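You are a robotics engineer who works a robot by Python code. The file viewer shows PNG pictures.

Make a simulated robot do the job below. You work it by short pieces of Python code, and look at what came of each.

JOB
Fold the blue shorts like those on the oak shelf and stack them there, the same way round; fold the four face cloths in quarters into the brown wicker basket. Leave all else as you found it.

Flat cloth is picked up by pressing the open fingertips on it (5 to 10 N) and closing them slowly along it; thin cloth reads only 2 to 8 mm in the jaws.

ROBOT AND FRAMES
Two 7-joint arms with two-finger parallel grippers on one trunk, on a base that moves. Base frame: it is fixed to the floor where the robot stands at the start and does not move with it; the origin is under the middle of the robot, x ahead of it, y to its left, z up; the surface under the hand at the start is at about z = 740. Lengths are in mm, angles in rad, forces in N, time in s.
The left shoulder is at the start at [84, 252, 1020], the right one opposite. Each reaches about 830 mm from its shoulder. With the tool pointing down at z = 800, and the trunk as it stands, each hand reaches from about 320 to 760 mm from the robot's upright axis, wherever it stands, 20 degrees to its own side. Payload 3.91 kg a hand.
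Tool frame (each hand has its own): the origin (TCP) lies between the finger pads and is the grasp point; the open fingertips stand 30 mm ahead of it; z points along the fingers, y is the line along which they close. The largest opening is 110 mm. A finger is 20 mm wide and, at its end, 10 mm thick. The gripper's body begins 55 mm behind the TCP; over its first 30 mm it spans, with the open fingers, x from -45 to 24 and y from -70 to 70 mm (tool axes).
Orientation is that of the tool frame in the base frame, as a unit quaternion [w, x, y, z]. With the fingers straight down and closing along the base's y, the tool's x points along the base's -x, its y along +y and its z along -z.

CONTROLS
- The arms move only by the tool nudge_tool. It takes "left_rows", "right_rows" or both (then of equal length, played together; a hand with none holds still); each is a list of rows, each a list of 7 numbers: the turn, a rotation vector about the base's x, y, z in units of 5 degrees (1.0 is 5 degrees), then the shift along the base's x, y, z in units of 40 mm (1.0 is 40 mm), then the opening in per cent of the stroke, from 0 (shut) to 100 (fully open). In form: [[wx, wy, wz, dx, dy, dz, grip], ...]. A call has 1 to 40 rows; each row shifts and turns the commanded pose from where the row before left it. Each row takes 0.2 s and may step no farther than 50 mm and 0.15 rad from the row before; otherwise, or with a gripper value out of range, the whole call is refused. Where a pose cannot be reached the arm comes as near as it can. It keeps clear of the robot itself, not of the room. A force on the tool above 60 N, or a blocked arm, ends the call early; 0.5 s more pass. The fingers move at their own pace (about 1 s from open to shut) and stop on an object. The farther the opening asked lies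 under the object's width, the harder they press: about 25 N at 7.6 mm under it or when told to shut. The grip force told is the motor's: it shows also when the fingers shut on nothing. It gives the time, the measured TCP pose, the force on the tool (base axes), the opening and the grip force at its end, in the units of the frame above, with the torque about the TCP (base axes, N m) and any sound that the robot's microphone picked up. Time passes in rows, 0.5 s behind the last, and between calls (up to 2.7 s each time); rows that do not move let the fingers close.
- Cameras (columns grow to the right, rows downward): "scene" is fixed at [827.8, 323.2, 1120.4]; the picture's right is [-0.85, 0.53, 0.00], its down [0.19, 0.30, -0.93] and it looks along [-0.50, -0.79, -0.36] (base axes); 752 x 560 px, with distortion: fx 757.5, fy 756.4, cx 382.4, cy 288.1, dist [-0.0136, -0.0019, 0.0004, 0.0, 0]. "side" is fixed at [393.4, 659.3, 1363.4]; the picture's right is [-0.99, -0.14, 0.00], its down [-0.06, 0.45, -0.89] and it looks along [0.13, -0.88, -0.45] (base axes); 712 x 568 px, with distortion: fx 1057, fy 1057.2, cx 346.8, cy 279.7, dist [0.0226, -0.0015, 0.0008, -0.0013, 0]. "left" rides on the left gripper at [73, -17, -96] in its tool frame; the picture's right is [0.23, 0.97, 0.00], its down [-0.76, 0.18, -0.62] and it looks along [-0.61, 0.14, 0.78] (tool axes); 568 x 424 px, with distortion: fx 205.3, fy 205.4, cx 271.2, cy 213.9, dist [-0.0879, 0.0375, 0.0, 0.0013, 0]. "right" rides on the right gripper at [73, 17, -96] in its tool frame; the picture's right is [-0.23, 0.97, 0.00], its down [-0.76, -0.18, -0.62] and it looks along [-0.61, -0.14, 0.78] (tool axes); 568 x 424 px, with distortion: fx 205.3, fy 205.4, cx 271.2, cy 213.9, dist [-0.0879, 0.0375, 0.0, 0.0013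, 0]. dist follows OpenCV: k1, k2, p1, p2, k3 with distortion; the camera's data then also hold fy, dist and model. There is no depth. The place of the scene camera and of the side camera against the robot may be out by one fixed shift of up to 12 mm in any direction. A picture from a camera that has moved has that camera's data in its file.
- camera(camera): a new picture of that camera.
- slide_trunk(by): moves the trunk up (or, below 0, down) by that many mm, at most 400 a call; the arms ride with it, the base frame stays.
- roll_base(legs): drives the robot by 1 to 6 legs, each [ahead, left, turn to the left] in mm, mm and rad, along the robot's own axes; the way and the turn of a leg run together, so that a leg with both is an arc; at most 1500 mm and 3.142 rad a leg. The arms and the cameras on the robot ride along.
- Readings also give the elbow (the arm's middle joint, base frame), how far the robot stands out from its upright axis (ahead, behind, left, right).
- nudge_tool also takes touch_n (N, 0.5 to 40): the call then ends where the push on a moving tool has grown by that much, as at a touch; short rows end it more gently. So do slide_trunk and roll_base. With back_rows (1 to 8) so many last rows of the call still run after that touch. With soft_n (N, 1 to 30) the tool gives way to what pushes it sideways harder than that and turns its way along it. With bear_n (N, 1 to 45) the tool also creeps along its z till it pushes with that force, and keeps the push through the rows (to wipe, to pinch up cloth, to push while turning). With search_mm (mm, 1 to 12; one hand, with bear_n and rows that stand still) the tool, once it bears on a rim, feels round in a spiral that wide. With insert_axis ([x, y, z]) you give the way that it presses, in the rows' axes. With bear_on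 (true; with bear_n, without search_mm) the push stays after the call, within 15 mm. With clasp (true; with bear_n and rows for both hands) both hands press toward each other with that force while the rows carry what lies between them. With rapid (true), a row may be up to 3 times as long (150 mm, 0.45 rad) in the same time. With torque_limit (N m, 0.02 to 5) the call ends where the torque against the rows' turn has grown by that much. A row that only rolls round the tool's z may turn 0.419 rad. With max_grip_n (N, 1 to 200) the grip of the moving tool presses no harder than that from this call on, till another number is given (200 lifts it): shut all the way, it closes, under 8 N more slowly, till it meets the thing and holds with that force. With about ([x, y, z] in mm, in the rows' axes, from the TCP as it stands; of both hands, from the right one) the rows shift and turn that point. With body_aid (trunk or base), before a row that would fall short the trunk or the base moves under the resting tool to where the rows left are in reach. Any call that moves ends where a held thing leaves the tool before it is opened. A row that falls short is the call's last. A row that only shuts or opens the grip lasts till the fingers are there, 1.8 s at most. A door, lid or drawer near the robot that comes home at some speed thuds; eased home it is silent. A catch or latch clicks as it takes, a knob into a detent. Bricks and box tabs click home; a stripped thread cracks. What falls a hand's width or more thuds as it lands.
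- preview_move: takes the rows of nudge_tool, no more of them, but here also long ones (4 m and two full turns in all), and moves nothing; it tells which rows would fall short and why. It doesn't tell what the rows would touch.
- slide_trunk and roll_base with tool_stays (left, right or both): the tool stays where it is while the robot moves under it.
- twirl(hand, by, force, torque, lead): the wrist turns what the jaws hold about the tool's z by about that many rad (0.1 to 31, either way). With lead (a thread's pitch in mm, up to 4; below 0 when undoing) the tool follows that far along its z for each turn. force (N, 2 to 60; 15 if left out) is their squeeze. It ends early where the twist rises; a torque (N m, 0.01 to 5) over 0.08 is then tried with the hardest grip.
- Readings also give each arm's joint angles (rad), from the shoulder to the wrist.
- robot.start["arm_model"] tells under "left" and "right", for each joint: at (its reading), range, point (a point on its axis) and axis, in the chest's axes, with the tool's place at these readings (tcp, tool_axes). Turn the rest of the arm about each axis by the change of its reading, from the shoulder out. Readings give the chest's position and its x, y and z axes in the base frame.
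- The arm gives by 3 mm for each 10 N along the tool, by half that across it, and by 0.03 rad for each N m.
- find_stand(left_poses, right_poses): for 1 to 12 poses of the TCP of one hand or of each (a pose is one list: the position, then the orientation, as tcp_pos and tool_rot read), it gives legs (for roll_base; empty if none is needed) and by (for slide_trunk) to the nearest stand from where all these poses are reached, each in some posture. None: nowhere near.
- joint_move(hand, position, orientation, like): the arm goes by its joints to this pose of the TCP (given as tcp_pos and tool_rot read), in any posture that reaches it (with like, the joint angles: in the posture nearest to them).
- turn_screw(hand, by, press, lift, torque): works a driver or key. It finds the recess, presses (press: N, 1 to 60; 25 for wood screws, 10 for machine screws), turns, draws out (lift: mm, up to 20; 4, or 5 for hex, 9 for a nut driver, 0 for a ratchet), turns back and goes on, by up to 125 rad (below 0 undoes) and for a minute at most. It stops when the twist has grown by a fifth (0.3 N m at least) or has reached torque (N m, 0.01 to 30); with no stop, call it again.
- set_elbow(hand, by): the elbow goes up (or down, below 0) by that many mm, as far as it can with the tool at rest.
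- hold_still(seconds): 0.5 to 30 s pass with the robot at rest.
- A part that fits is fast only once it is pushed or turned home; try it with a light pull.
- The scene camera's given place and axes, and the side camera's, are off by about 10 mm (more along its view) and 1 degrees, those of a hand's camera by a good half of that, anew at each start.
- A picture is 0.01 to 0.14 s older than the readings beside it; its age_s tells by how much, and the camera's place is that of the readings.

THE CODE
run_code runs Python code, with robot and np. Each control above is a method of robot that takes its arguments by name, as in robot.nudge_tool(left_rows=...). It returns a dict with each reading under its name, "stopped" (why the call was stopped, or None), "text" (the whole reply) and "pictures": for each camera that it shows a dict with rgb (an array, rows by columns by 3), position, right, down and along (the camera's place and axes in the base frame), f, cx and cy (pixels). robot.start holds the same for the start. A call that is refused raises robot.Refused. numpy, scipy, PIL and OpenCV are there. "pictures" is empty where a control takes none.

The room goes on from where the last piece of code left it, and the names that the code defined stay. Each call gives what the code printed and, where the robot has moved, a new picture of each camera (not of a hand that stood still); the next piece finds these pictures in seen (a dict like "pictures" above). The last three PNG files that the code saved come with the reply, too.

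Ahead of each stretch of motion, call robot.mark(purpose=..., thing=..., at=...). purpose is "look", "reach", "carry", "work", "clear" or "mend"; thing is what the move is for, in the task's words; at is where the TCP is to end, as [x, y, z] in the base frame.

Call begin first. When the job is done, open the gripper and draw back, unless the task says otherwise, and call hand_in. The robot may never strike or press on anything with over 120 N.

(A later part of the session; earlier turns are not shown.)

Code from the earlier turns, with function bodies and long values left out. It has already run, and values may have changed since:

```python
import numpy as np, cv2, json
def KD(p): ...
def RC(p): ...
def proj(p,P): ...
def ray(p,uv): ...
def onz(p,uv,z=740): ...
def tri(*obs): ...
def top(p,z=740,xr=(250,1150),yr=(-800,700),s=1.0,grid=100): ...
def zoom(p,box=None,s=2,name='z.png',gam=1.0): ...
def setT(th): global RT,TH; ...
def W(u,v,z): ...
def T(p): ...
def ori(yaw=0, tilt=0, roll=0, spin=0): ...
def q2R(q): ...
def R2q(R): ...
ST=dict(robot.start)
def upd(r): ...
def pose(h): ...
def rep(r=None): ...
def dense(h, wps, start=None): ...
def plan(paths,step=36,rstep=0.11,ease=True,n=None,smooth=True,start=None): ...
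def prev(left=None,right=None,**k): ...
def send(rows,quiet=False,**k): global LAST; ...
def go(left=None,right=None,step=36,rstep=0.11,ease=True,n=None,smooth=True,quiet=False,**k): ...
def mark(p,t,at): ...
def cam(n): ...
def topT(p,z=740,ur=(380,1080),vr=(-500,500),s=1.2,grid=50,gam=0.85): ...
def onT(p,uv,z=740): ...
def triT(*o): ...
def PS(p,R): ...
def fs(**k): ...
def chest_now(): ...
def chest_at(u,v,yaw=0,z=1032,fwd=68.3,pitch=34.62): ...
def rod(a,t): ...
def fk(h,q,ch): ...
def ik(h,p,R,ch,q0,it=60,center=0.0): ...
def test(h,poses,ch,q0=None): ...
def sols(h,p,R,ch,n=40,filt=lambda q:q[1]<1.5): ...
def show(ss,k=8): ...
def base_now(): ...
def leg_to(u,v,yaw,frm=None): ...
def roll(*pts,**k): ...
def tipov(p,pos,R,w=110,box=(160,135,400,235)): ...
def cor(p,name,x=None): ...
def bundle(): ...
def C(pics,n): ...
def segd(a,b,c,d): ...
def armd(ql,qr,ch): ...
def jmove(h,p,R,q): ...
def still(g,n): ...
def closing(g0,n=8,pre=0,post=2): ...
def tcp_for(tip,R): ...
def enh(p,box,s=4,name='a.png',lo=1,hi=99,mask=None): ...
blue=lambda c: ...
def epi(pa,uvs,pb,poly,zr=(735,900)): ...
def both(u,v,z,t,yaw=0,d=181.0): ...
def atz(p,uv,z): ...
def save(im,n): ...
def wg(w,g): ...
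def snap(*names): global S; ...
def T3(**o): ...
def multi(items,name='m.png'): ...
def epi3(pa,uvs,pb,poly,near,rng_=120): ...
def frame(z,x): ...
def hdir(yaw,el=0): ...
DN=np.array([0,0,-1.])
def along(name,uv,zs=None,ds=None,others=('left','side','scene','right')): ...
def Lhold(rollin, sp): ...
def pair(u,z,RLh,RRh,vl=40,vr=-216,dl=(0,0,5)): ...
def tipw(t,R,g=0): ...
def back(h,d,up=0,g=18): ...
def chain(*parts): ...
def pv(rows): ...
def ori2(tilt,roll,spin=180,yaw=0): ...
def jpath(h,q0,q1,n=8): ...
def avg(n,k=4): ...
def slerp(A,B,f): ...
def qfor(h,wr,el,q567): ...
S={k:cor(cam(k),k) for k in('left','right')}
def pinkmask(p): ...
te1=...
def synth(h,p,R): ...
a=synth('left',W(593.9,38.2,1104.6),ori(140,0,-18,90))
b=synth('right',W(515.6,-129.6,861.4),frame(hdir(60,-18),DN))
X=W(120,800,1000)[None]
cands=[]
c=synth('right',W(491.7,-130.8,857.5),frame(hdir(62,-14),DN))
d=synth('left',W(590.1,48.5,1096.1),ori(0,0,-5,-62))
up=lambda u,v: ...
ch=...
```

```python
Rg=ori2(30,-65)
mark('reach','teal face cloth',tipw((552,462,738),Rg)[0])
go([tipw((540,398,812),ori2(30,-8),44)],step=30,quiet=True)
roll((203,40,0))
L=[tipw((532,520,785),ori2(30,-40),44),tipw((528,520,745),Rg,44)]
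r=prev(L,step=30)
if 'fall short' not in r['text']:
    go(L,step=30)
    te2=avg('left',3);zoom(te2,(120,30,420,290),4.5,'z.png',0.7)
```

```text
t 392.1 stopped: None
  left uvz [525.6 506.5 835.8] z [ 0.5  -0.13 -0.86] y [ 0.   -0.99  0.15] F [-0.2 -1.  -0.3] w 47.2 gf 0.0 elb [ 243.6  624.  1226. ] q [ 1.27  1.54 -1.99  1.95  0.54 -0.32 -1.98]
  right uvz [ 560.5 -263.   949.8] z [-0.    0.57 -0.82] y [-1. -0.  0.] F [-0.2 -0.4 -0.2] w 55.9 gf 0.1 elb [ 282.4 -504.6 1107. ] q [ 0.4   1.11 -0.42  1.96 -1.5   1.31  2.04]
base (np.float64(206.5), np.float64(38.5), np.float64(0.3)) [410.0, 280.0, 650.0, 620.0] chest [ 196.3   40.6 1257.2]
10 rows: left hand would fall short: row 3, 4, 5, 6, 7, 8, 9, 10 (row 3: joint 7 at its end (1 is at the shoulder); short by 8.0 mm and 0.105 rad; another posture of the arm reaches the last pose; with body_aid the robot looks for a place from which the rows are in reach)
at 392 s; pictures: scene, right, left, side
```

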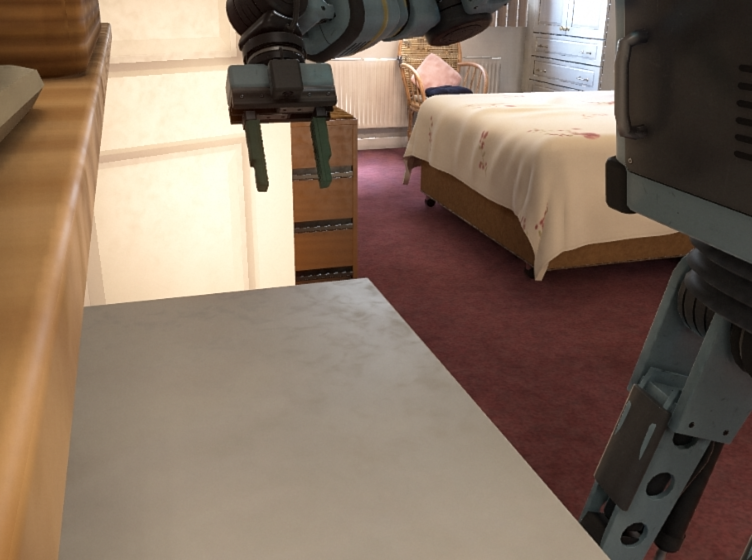

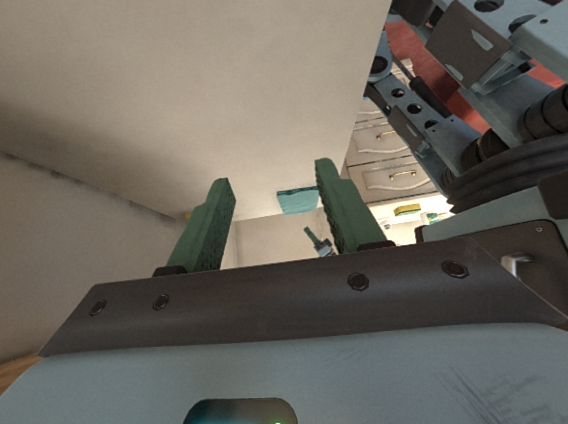

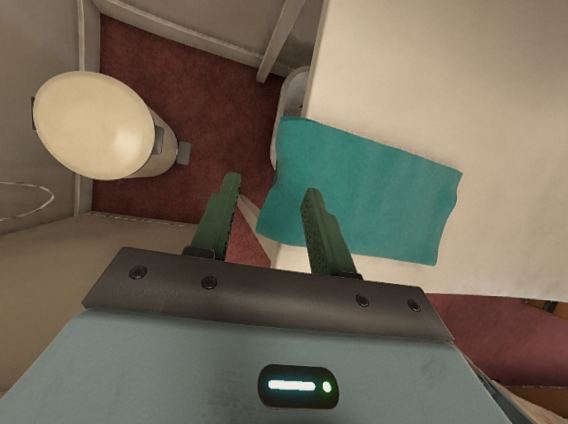

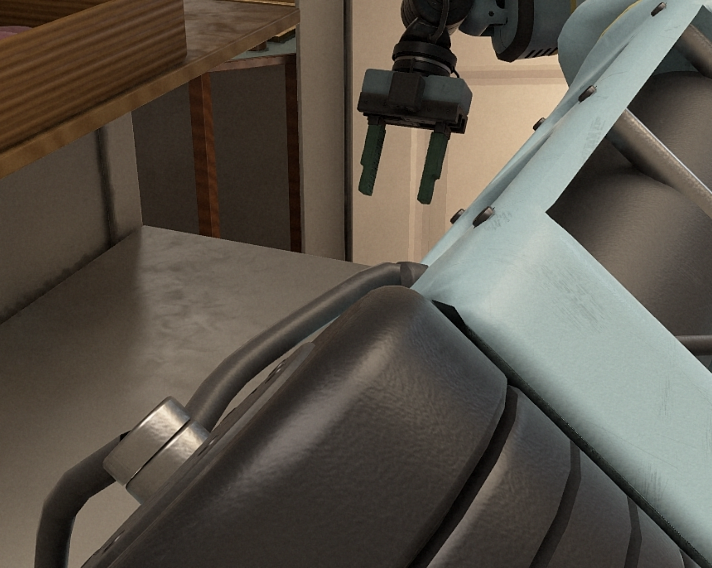

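```python
te2a=avg('left',3)
w=tipw((528,518,748),Rg,44)
q0=np.array(ST['left_joint angles']);q1=test('left',[w[:2]],chest_now(),q0=[0.9,1.05,-1.9,0.8,0.5,1.25,-1.35])
jp=jpath('left',q0,q1,6)
L=[]
for i,(p,R) in enumerate(jp[1:]):
    f=(i+1)/6;lin=pose('left')[0]*(1-f)+w[0]*f
    L.append((p*0.5+lin*0.5,R,44))
print([T(x[0]+x[1].apply([0,0,30])) for x in L])
r=prev(L,step=30,rstep=0.12)
enh(te2a,(240,100,340,260),6,'a.png',mask=lambda c:c[...,1]>1.45*c[...,0])
```

```text
left [513.  541.5 759. ] err 0.0 0.0 q [ 0.76  1.05 -1.93  0.76  0.54  1.32 -1.33] elbow [ 315.  568. 1092.] wrist [418. 691. 829.]
[525.5 506.5 835.8] [540.5 502.7 810.1] elb [ 244.  624. 1226.]
[541.  517.6 807.9] [557.1 510.4 783.6] elb [ 265.  620. 1210.]
[549.9 527.  785.8] [566.9 516.4 763.4] elb [ 282.  614. 1191.]
[551.9 534.2 769.9] [569.3 520.2 749.8] elb [ 297.  605. 1169.]
[546.5 539.  760.1] [563.8 521.5 742.8] elb [ 307.  595. 1144.]
[533.6 541.3 756.5] [550.  520.6 742.2] elb [ 313.  582. 1119.]
[513.  541.5 759. ] [528. 518. 748.] elb [ 315.  568. 1092.]
[array([548.3, 507.8, 791.2]), array([552.6, 512. , 775.6]), array([552.9, 515.1, 763.6]), array([549.1, 517. , 755. ]), array([540.8, 517.9, 749.9]), array([528., 518., 748.])]
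10 rows: every row is in reach
at 392 s; pictures: scene, side, a_135.png
```

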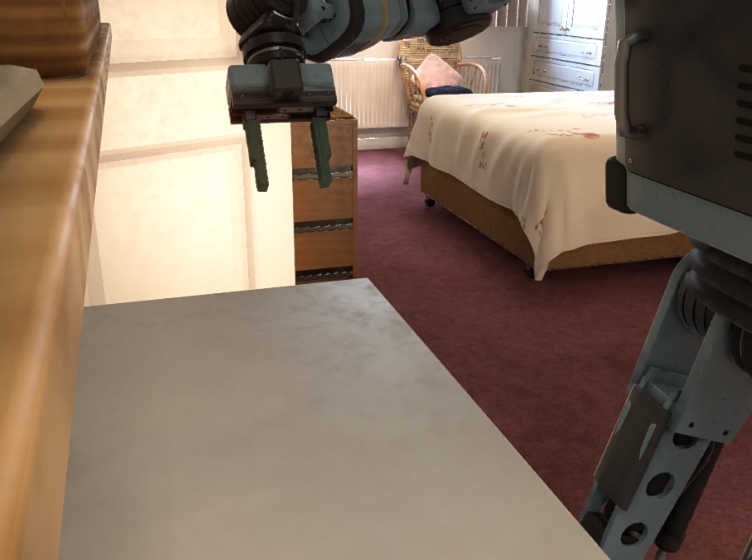

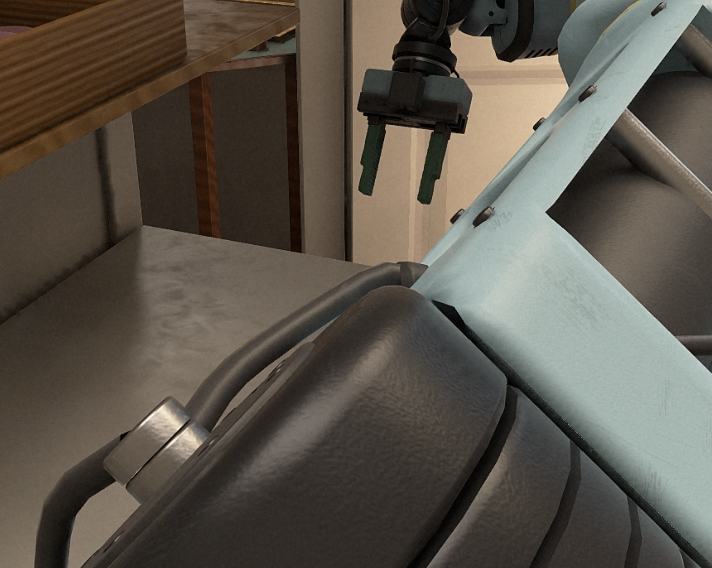

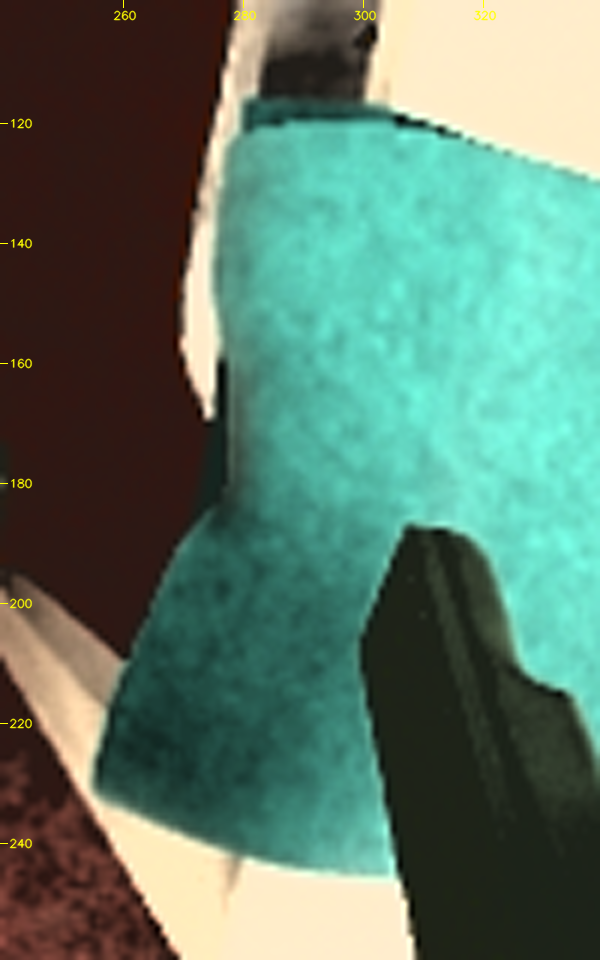

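```python
go(L,step=30,rstep=0.12)
te2=avg('left',3);zoom(te2,(160,40,400,280),5,'z.png',0.6)
```

```text
t 394.7 stopped: None
  left uvz [513.3 541.3 759.3] z [ 0.5  -0.79 -0.37] y [ 0.   -0.42  0.91] F [-0.  -0.2  0.3] w 47.2 gf 0.0 elb [ 320.3  565.6 1093.1] q [ 0.79  1.04 -2.01  0.75  0.6   1.33 -1.34]
  right uvz [ 560.3 -263.3  949.7] z [-0.    0.57 -0.82] y [-1. -0.  0.] F [-0.3 -0.3 -0.5] w 55.9 gf 0.0 elb [ 282.2 -503.8 1106.9] q [ 0.4   1.11 -0.42  1.96 -1.5   1.31  2.04]
at 395 s; pictures: scene, left, side, z_136.png
```

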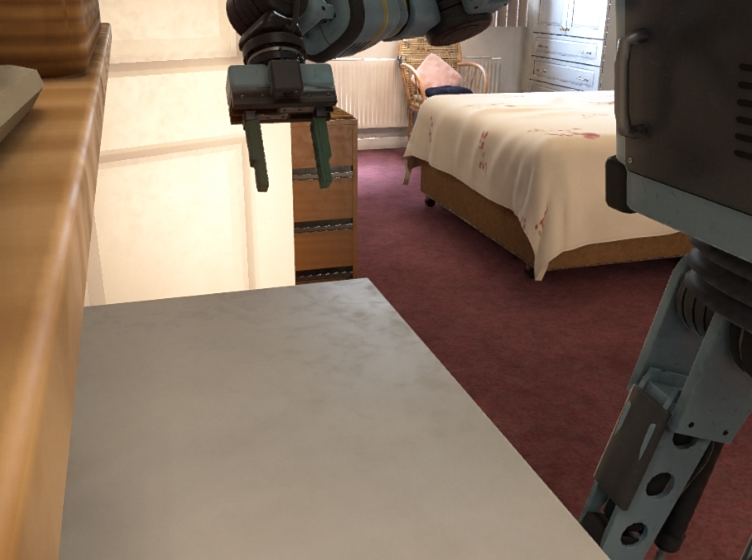

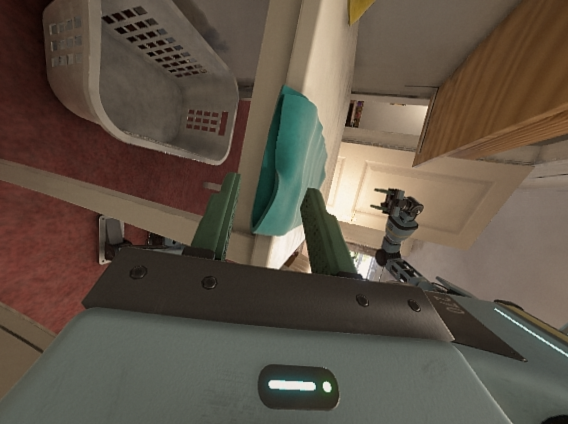

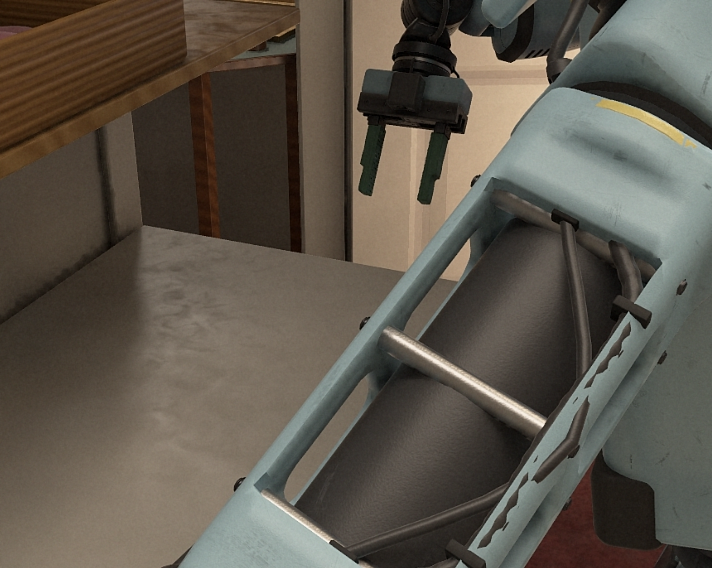

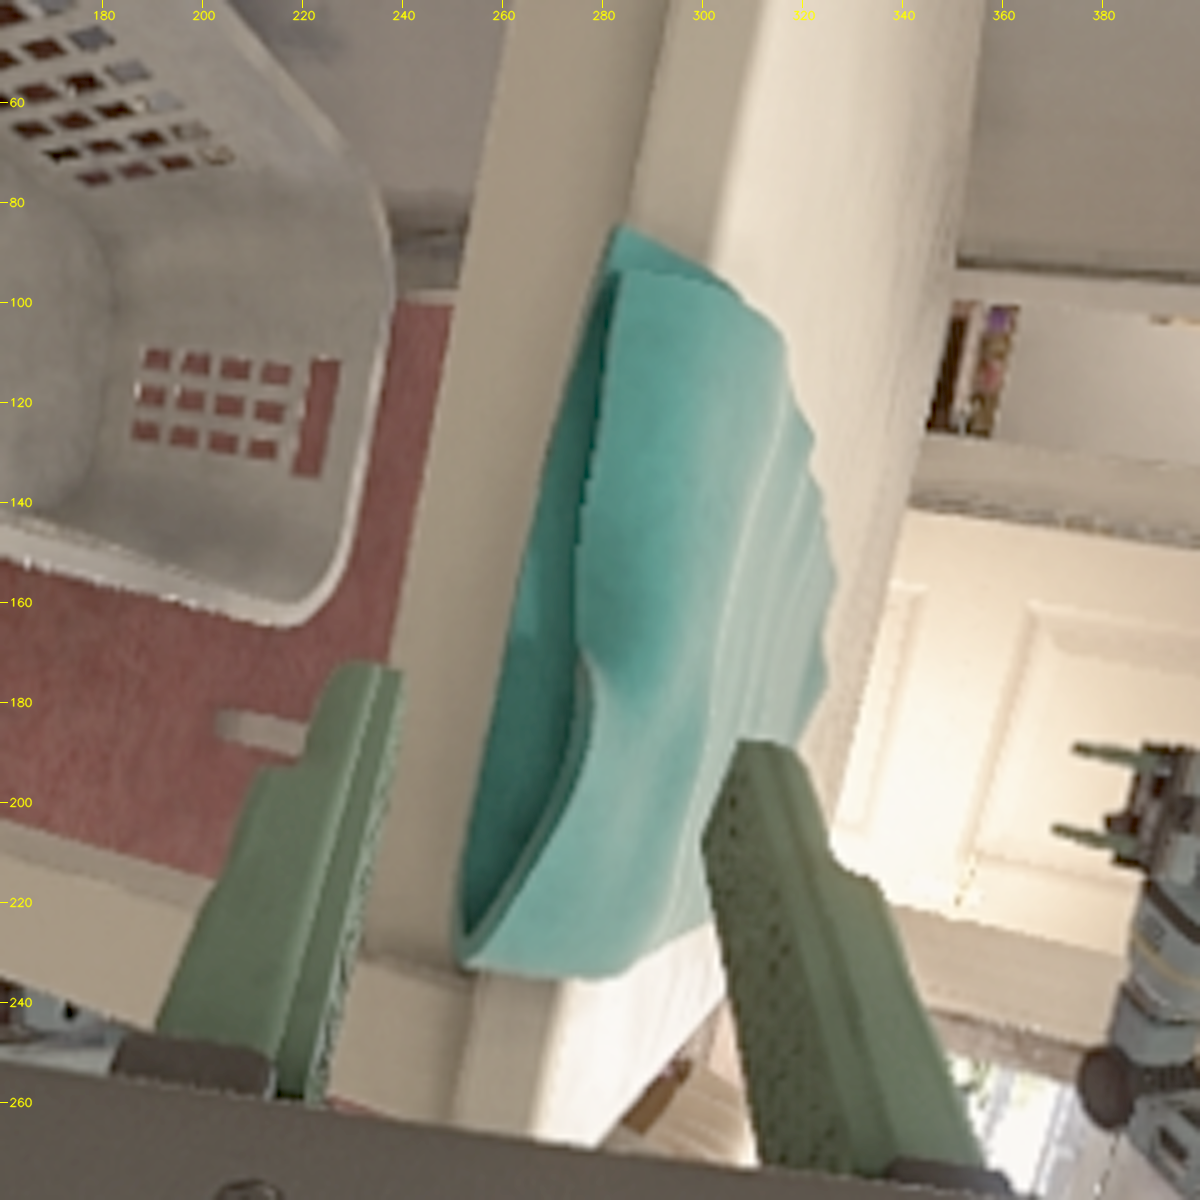

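```python
print('bottom far',triT((te2a,(280.5,117)),(te2,(284,86))),'top far',triT((te2a,(280,122)),(te2,(283,94))),'near',triT((te2a,(255.5,231)),(te2,(252,232))))
poly=[(280,117),(277,135),(276,155),(274,172),(272,186),(263,208),(255,231)]
print('bottom edge');epi3(te2,[(272,120),(266,145),(261,167),(256,190)],te2a,poly,(550,475,720),50)
print('top edge');epi3(te2,[(278,130),(275,155),(277,178),(270,200)],te2a,[(280,122),(276,140),(277,160),(278,180),(274,186),(266,200),(258,220)],(550,475,730),50)
print('table edge top',triT((te2a,(303,116)),(te2,(302,92))),triT((te2a,(279,243)),(te2,(270,236))))
def onv(p,uv,v):
    d=ray(p,uv)[0];o=np.array(p['position']);e=W(0,1,0);return T(o+d*((v-o@e)/(d@e)))
for uv in[(308,50),(303,88),(270,240),(267,262),(291,52),(286,82),(254,240)]: print(uv,onv(te2,uv,458))
```

```text
bottom far (array([618.7, 487.1, 730.6]), [0.2, 0.2]) top far (array([612.8, 486.5, 730.9]), [0.8, 0.8]) near (array([488.9, 490.8, 727.1]), [0.9, 0.9])
bottom edge
(272, 120) [589.7 484.2 724.3] 0.2
(266, 145) [567.9 480.7 721.6] 0.2
(261, 167) [547.5 479.6 720.2] 0.2
(256, 190) [525.7 483.5 720.9] 0.1
top edge
(278, 130) [581.4 484.4 731.7] 0.1
(275, 155) [560.3 478.8 731.4] 0.2
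(277, 178) [539.8 483.8 738.9] 0.1
(270, 200) [519.7 489.7 738.1] 0.2
table edge top (array([623.4, 466.3, 741.8]), [0.6, 0.6]) (array([481.4, 462.8, 736.7]), [0.2, 0.2])
(308, 50) [668.4 458.  737.6]
(303, 88) [631.9 458.  740. ]
(270, 240) [476.3 458.  736.2]
(267, 262) [451.9 458.  737.5]
(291, 52) [666.7 458.  720.8]
(286, 82) [637.1 458.  721.5]
(254, 240) [471.6 458.  718.5]
at 395 s; pictures: none, as the robot has not moved
```

```python
L=[tipw((540,492,734),Rg,41),tipw((556,461.5,732),Rg,40)]
L2=[tipw((556,465.5,738.5),Rg,22),tipw((556,470,745),Rg,4)]
rows=chain((L,None,dict(step=18)),(L2,None,dict(n=6,ease=False)));rows['left_rows']+=still(0,2)
mark('reach','teal face cloth',L2[-1][0])
if pv(rows): send(rows)
te3=avg('left',3);zoom(te3,(180,60,400,280),5,'z.png',0.6)
```

```text
13 rows: every row is in reach
t 402.1 stopped: None
  left uvz [541.1 491.8 757.1] z [ 0.5  -0.79 -0.36] y [ 0.   -0.42  0.91] F [ 0.1 -1.8  3.2] w 6.9 gf 11.2 elb [ 333.5  566.1 1103. ] q [ 0.88  1.04 -2.03  0.93  0.6   1.17 -1.37]
  right uvz [ 560.2 -263.5  949.6] z [-0.    0.57 -0.82] y [-1. -0.  0.] F [-0.1 -0.2 -0.2] w 55.9 gf 0.0 elb [ 282.2 -504.8 1107.1] q [ 0.4   1.11 -0.42  1.96 -1.5   1.31  2.04]
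at 402 s; pictures: scene, left, side, z_137.png
```

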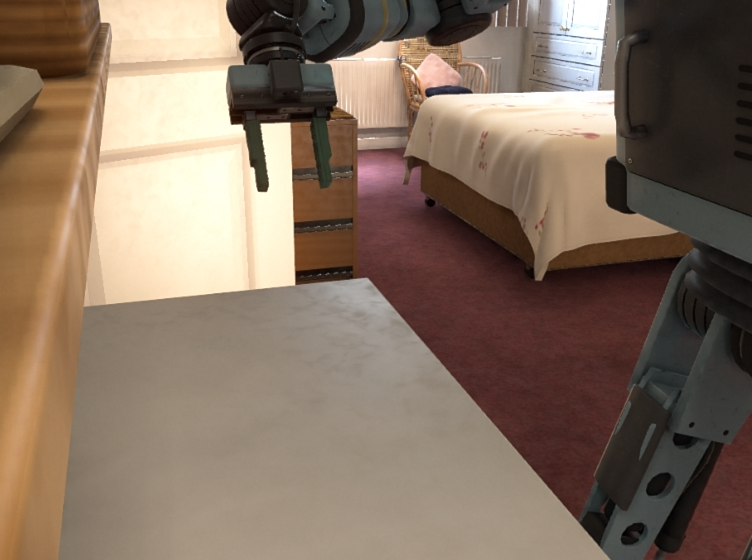

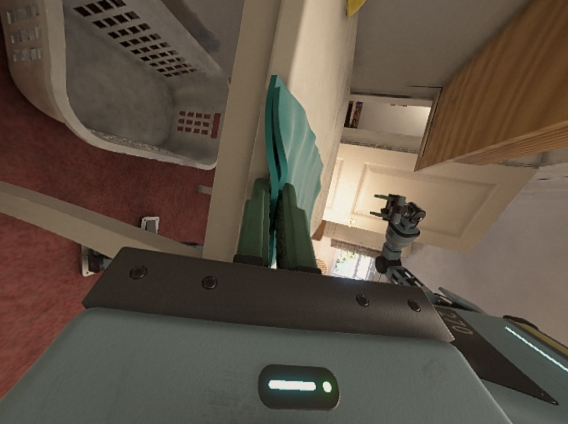

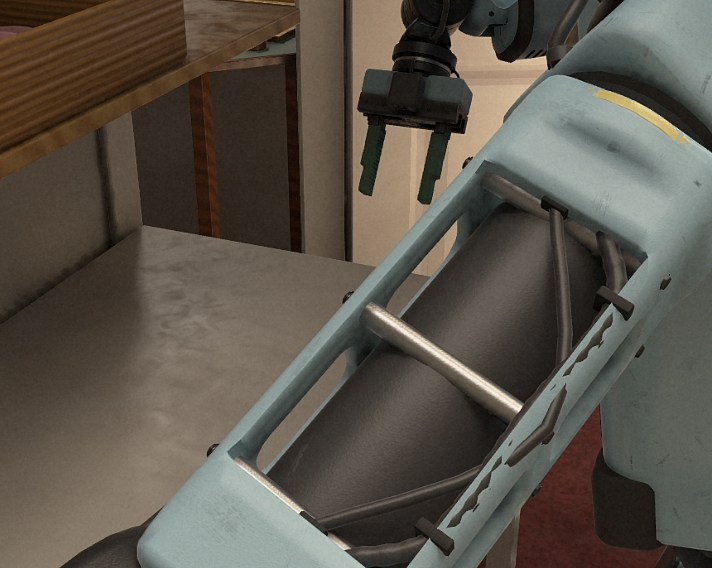

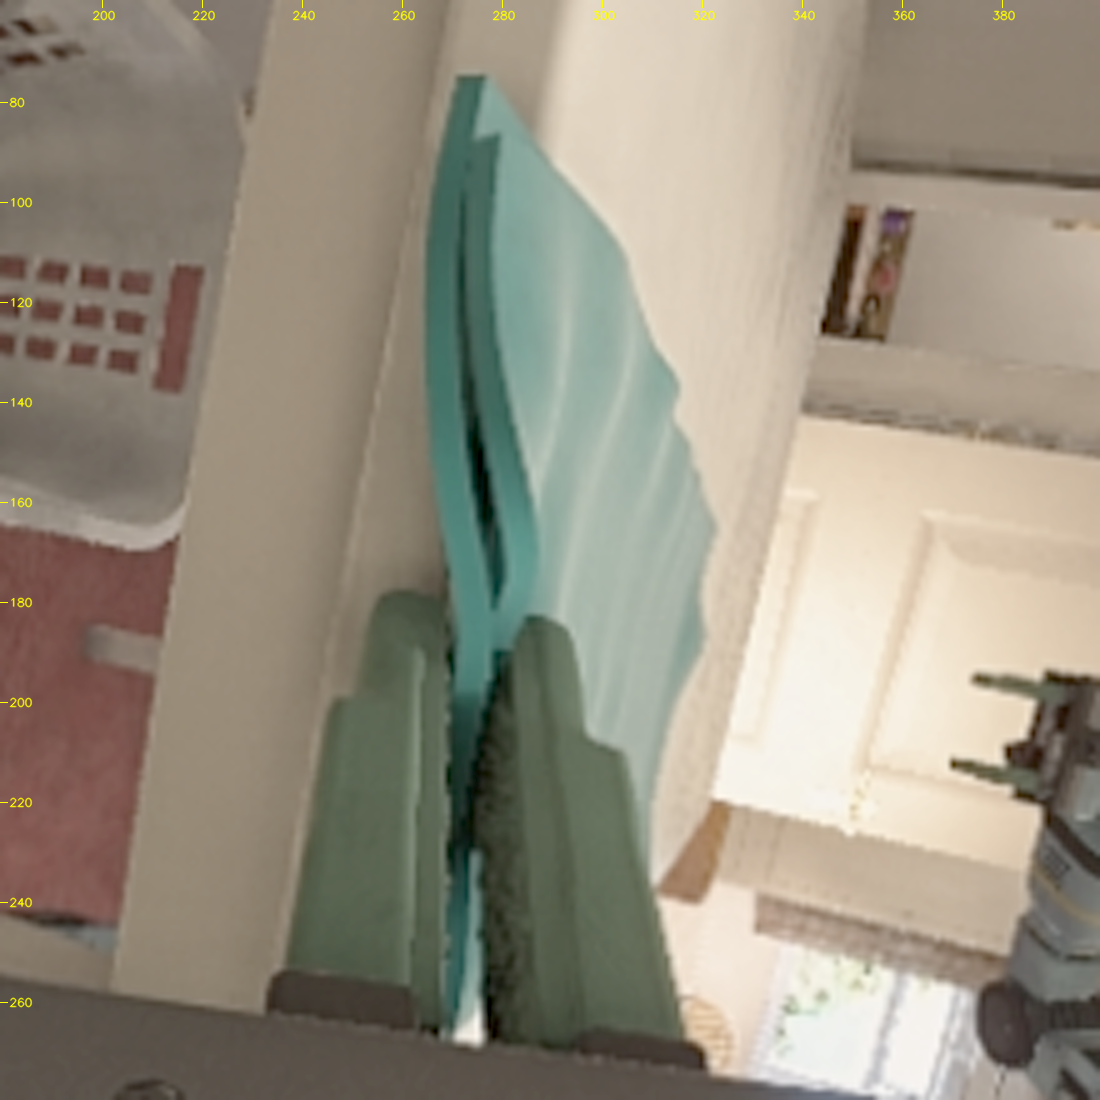

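```python
L=[tipw((557,466,790),ori2(30,-62)),tipw((560,420,890),ori2(30,-55)),tipw((572,335,985),ori2(30,-50)),tipw((585,265,1050),ori2(30,-45))]
L2=[tipw((600,225,1220),ori2(30,-52)),tipw((640,195,1400),ori2(33,-65)),tipw((760,180,1445),ori2(35,-68)),tipw((865,172,1430),ori2(35,-68)),tipw((865,165,1370),ori2(32,-60)),tipw((865,15,1245),ori2(30,-45)),tipw((865,150,1135),ori2(30,-35))]
q=test('left',[w[:2] for w in L+L2],chest_now())
prev(L,step=28);pv(chain((L,None,dict(step=28)),(L2,None,dict(step=40))))
```

```text
left [542.  488.9 802.2] err 0.0 0.0 q [ 1.04  1.22 -2.06  1.23  0.51  0.98 -1.37] elbow [ 314.  596. 1156.] wrist [447. 634. 880.]
left [545.  441.3 904.9] err 0.1 0.0 q [ 1.38  1.53 -2.06  1.79  0.11  0.54 -1.07] elbow [ 247.  623. 1227.] wrist [450. 576. 999.]
left [ 557.   354.9 1001.7] err 0.0 0.0 q [ 1.38  1.62 -1.76  2.2  -0.98  0.29  0.12] elbow [ 226.  626. 1244.] wrist [ 462.  481. 1108.]
left [ 570.   283.4 1068.4] err 0.0 0.0 q [ 1.47  1.5  -1.58  2.4  -1.83  0.5   1.17] elbow [ 268.  622. 1240.] wrist [ 475.  400. 1185.]
left [ 585.   245.5 1236. ] err 0.0 0.0 q [ 1.77  1.38 -1.31  2.37 -1.43  0.78  1.3 ] elbow [ 306.  613. 1267.] wrist [ 490.  375. 1337.]
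left [ 623.7  217.8 1410.6] err 0.0 0.0 q [ 2.01  1.12 -1.15  2.05 -1.26  0.89  1.47] elbow [ 375.  580. 1314.] wrist [ 520.  362. 1478.]
left [ 742.8  202.8 1454.2] err 0.0 0.0 q [ 2.01  0.82 -1.17  1.57 -1.26  0.91  1.28] elbow [ 448.  518. 1334.] wrist [ 634.  347. 1512.]
left [ 847.8  194.8 1439.2] err 0.0 0.0 q [ 1.96  0.57 -1.16  1.09 -1.19  0.95  0.95] elbow [ 500.  448. 1334.] wrist [ 739.  339. 1498.]
left [ 849.1  187.  1382.7] err 0.0 0.0 q [ 1.91  0.57 -1.2   1.13 -1.22  1.    0.88] elbow [ 504.  448. 1320.] wrist [ 748.  327. 1463.]
left [ 850.    33.4 1263.4] err 0.0 0.0 q [ 1.89  0.29 -1.45  1.14 -1.47  0.88  1.08] elbow [ 538.  358. 1311.] wrist [ 755.  150. 1380.]
left [ 850.   164.9 1156.3] err 0.0 0.0 q [ 1.77  0.57 -1.53  1.33 -1.53  0.86  0.91] elbow [ 511.  447. 1268.] wrist [ 755.  259. 1291.]
15 rows: every row is in reach
44 rows: every row is in reach
at 402 s; pictures: scene, side
```

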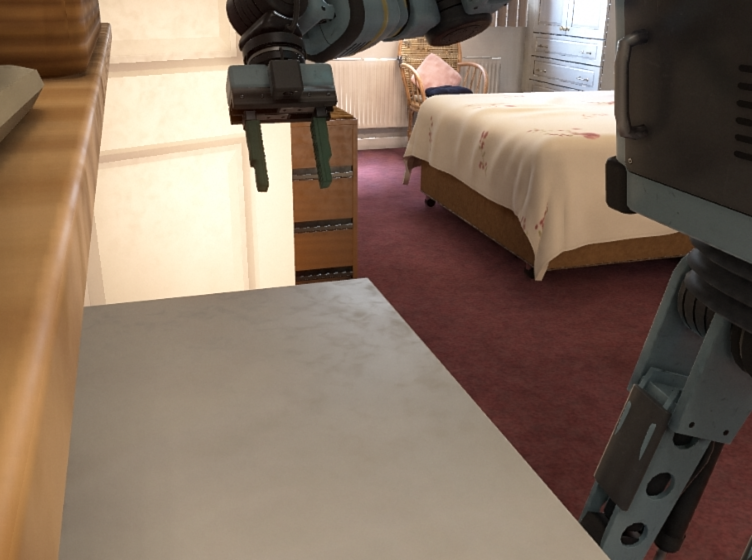

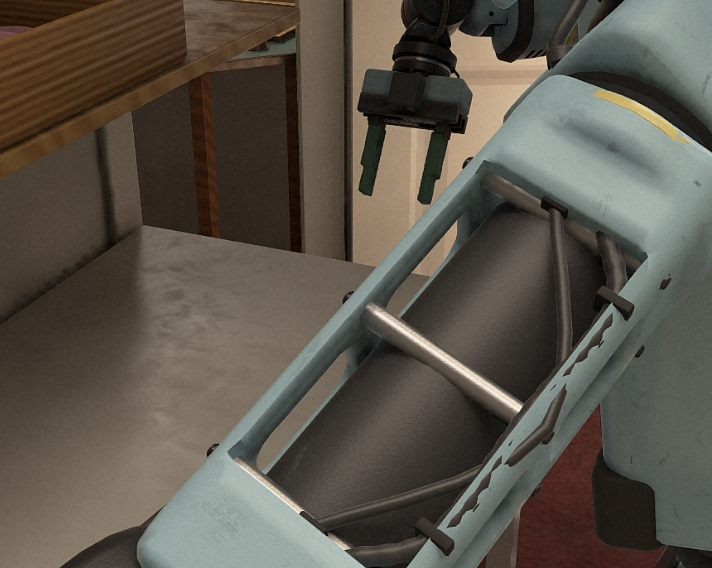

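```python
L=[tipw((557,466,790),ori2(30,-62)),tipw((560,420,890),ori2(30,-55)),tipw((572,335,980),ori2(30,-50)),tipw((582,255,1035),ori2(30,-47)),tipw((590,215,1090),ori2(30,-45))]
r=prev(L,step=26)
if 'fall short' not in r['text']:
    mark('carry','teal face cloth',L[-1][0]);go(L,step=26)
    snap()
    multi([('left',(60,40,400,300),3,0.6),('right',(180,120,380,280),4,0.6)],'m.png')
```

```text
19 rows: every row is in reach
t 406.3 stopped: None
  left uvz [ 574.6  235.1 1107. ] z [ 0.51 -0.61 -0.61] y [-0.   -0.71  0.7 ] F [ 0.  -0.8 -0.9] w 6.3 gf 9.7 elb [ 314.2  611.6 1240. ] q [ 1.57  1.36 -1.53  2.46 -1.97  0.65  1.48]
  right uvz [ 560.5 -263.4  949.5] z [-0.    0.57 -0.82] y [-1. -0.  0.] F [-0.6 -0.5 -0.4] w 55.9 gf 0.1 elb [ 282.2 -504.8 1107.1] q [ 0.4   1.11 -0.42  1.96 -1.5   1.31  2.04]
at 409 s; pictures: scene, left, side, m_138.png
```

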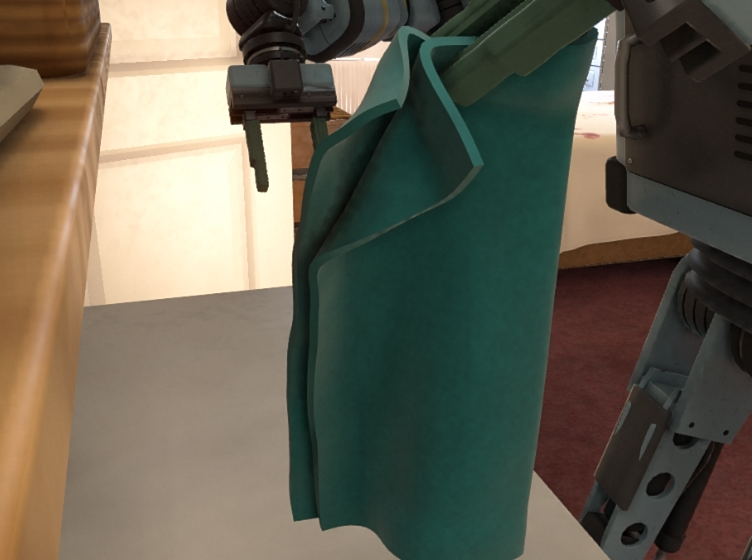

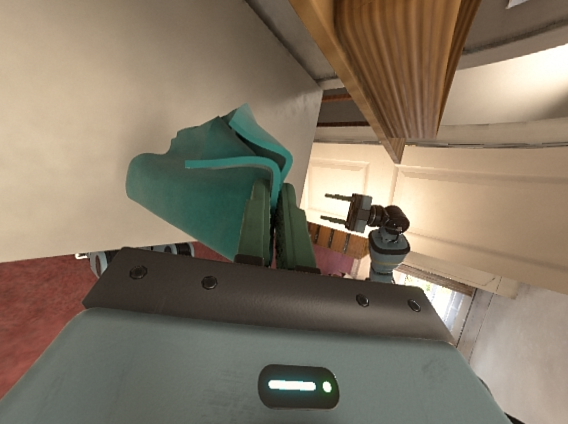

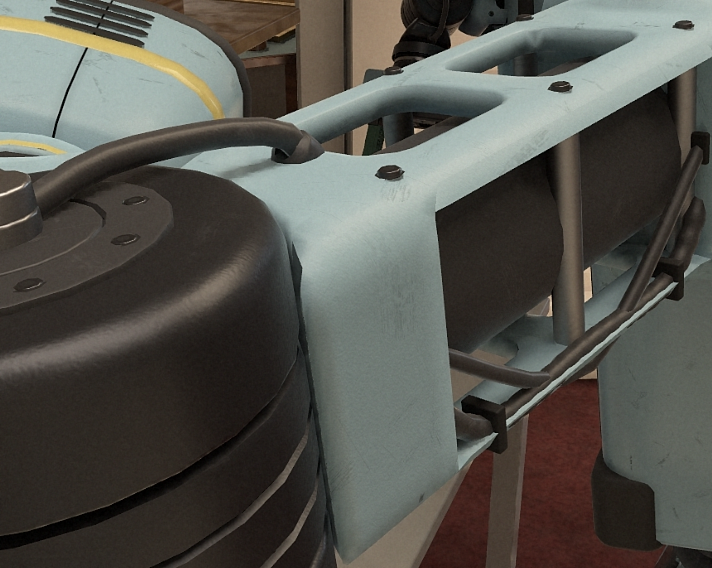

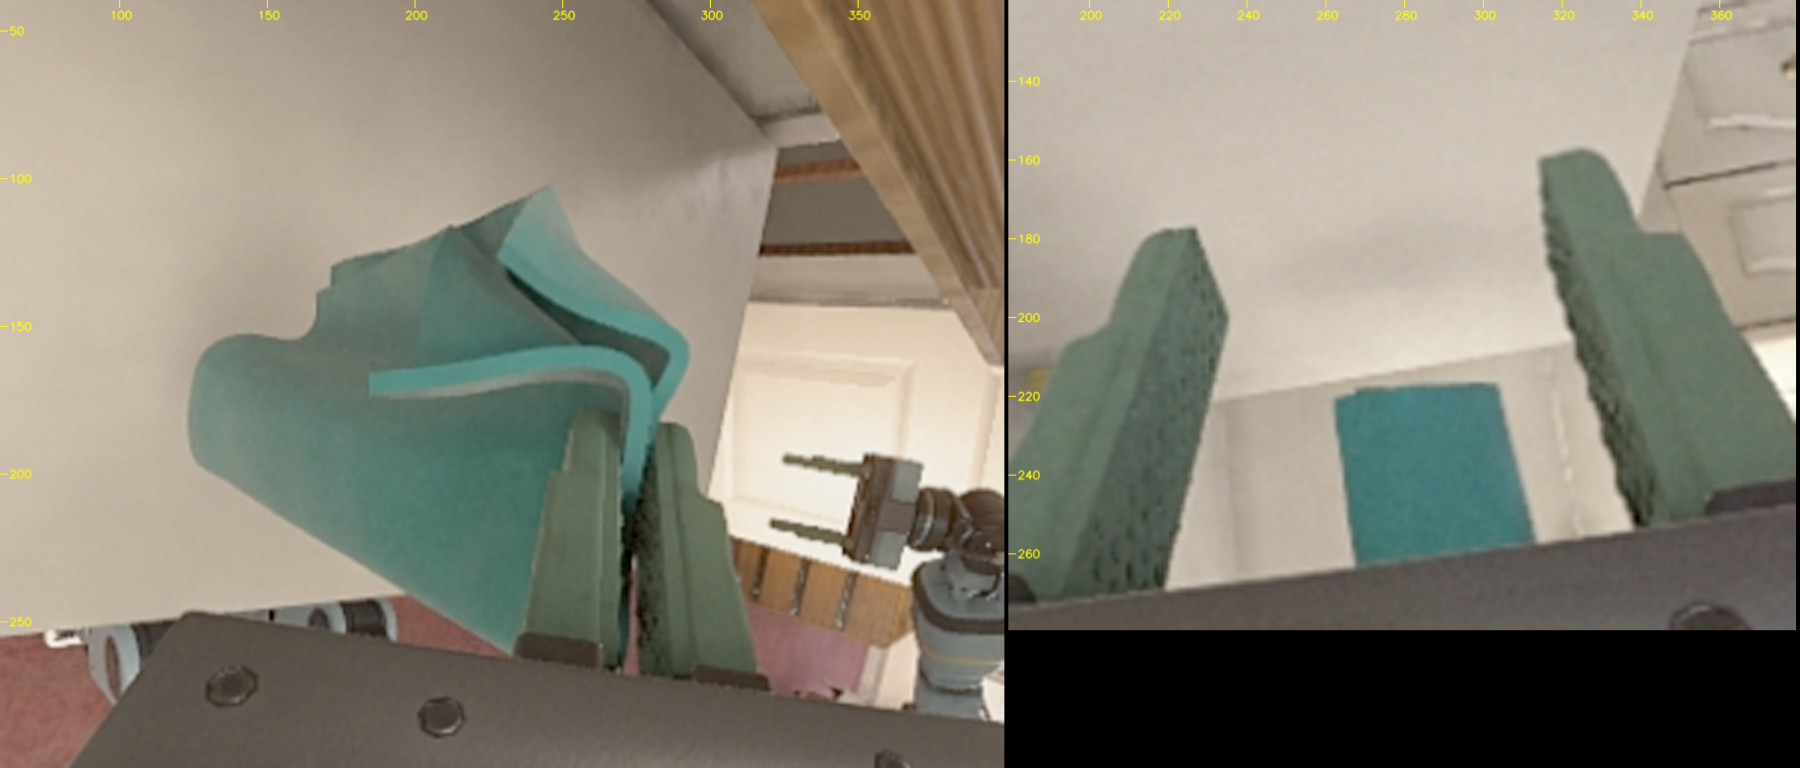

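```python
snap()
multi([('left',(100,80,300,260),4,0.6),('right',(240,190,330,270),6,0.6),('scene',(260,420,560,560),2,0.6)],'m.png')
p,R=pose('left');print('tips',T(p+R.apply([0,0,30])))
T3(scene=(293,520),right=(262.5,220),left=(172,130));T3(scene=(322,529),left=(167,138));T3(scene=(480,165),left=(186,169))
along('right',(303.5,217),ds=range(540,640,20),others=('left','scene'))
```

```text
tips [ 589.8  216.9 1088.6]
[654.4 171.5 827.9] [7.3, 3.9, 5.7]
[639.2 189.4 840.9] [0.1, 0.1]
[ 594.2  269.1 1058.2] [0.5, 0.5]
540 [542.8 152.  840.1] {'left': array([181., 200.]), 'scene': array([457., 464.])} from grips [281, 430]
560 [542.8 171.2 834.7] {'left': array([169., 198.]), 'scene': array([468., 488.])} from grips [282, 450]
580 [542.8 190.4 829.2] {'left': array([156., 197.]), 'scene': array([481., 515.])} from grips [283, 470]
600 [542.8 209.7 823.8] {'left': array([142., 196.]), 'scene': array([495., 543.])} from grips [286, 490]
620 [542.8 228.9 818.3] {'left': array([128., 194.]), 'scene': array([509., 574.])} from grips [290, 510]
at 410 s; pictures: m_139.png
```

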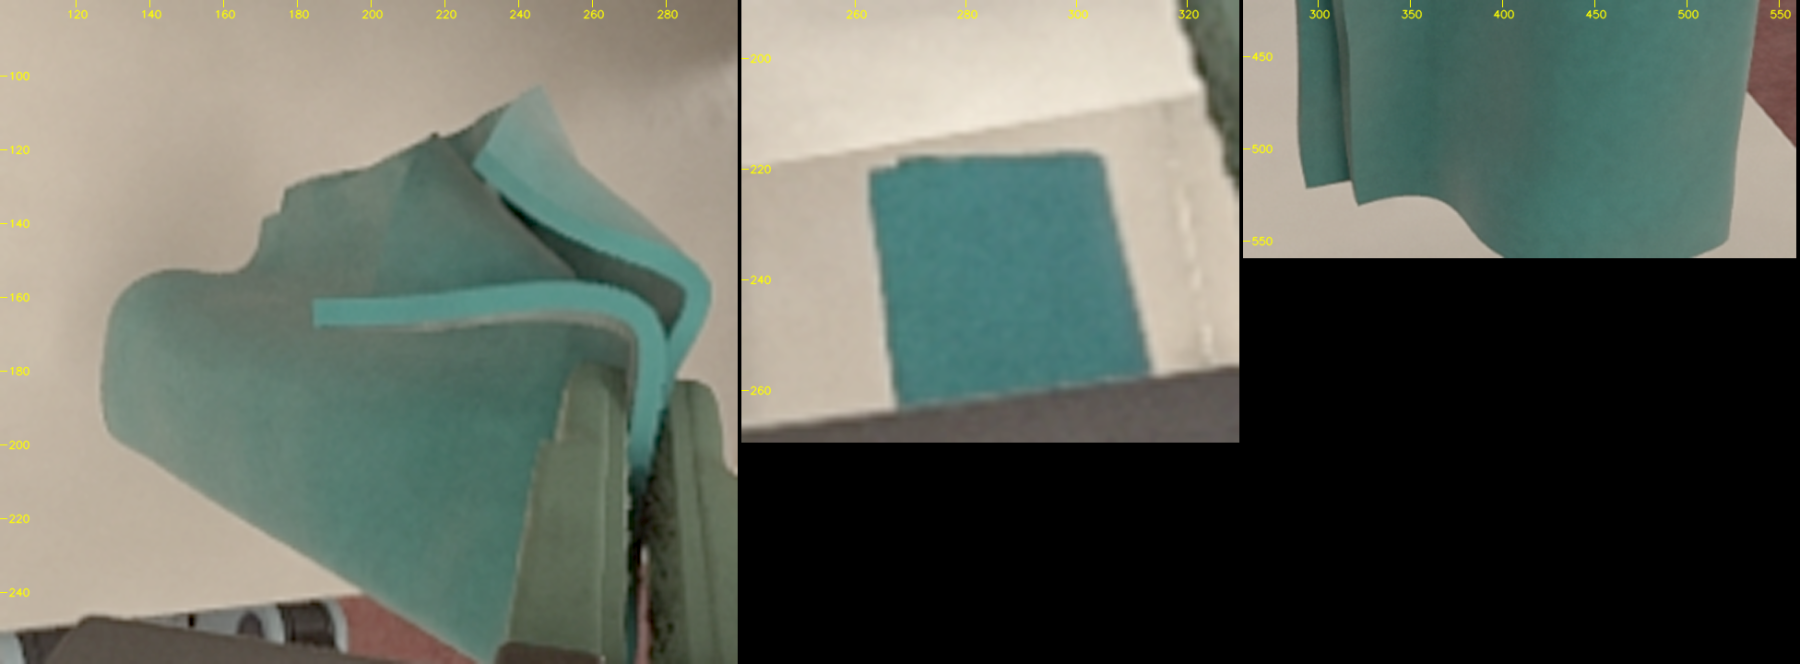

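```python
L=[tipw((605,160,1250),ori2(30,-55)),tipw((632,100,1420),ori2(32,-65)),tipw((720,62,1455),ori2(32,-68)),tipw((835,32,1448),ori2(32,-68)),tipw((864,26,1405),ori2(31,-66))]
L2=[tipw((864,22,1383),ori2(30,-64)),tipw((864,-10,1368),ori2(30,-62)),tipw((864,-60,1310),ori2(30,-58)),tipw((864,-108,1246),ori2(30,-55))]
test('left',[w[:2] for w in L+L2],chest_now())
if pv(chain((L,None,dict(step=28)),(L2,None,dict(step=20)))):
    mark('carry','teal face cloth',L[-1][0]);go(L,step=27)
    snap('left','side')
    multi([('left',(0,0,400,300),3,0.6),('side',(0,0,200,150),3,0.6)],'m.png')
```

```text
left [ 590.   181.3 1264.9] err 0.0 0.0 q [ 1.85  1.17 -1.31  2.36 -1.6   0.79  1.62] elbow [ 370.  587. 1282.] wrist [ 495.  316. 1359.]
left [ 616.1  123.1 1430.8] err 0.0 0.0 q [ 2.09  0.86 -1.17  2.04 -1.48  0.91  1.78] elbow [ 434.  527. 1349.] wrist [ 515.  269. 1499.]
left [ 704.1   85.6 1464.5] err 0.0 0.0 q [ 2.07  0.63 -1.19  1.66 -1.45  0.88  1.6 ] elbow [ 481.  466. 1361.] wrist [ 603.  235. 1525.]
left [ 819.1   55.6 1457.5] err 0.0 0.0 q [ 2.01  0.35 -1.18  1.12 -1.35  0.88  1.21] elbow [ 522.  380. 1356.] wrist [ 718.  205. 1518.]
left [ 848.5   49.5 1415.5] err 0.0 0.0 q [ 1.95  0.29 -1.18  1.01 -1.33  0.88  1.07] elbow [ 532.  361. 1337.] wrist [ 751.  198. 1482.]
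left [ 849.    45.4 1394.4] err 0.0 0.0 q [ 1.92  0.29 -1.2   1.03 -1.34  0.89  1.05] elbow [ 534.  361. 1330.] wrist [ 754.  193. 1466.]
left [ 849.    12.9 1380.2] err 0.0 0.0 q [ 1.93  0.22 -1.24  1.   -1.38  0.87  1.08] elbow [ 538.  339. 1331.] wrist [ 754.  158. 1457.]
left [ 849.   -38.  1323.8] err 0.0 0.0 q [ 1.89  0.13 -1.32  0.99 -1.46  0.8   1.14] elbow [ 544.  307. 1316.] wrist [ 754.  102. 1411.]
left [ 849.   -86.7 1260.9] err 0.0 0.0 q [ 1.83  0.02 -1.4   0.93 -1.53  0.72  1.17] elbow [ 547.  269. 1294.] wrist [ 754.   48. 1355.]
36 rows: every row is in reach
t 415.0 stopped: None
  left uvz [ 848.6   49.7 1415.2] z [ 0.51 -0.79 -0.34] y [-0.01 -0.4   0.92] F [-0.  -1.  -0.8] w 6.3 gf 9.5 elb [ 532.3  361.1 1333.8] q [ 1.94  0.29 -1.16  1.01 -1.34  0.88  1.06]
  right uvz [ 560.4 -263.2  949.8] z [-0.    0.57 -0.82] y [-1. -0.  0.] F [-0.3 -0.3 -0.3] w 55.9 gf 0.0 elb [ 282.2 -504.8 1107.1] q [ 0.4   1.11 -0.42  1.96 -1.5   1.31  2.04]
at 416 s; pictures: scene, left, side, m_140.png
```

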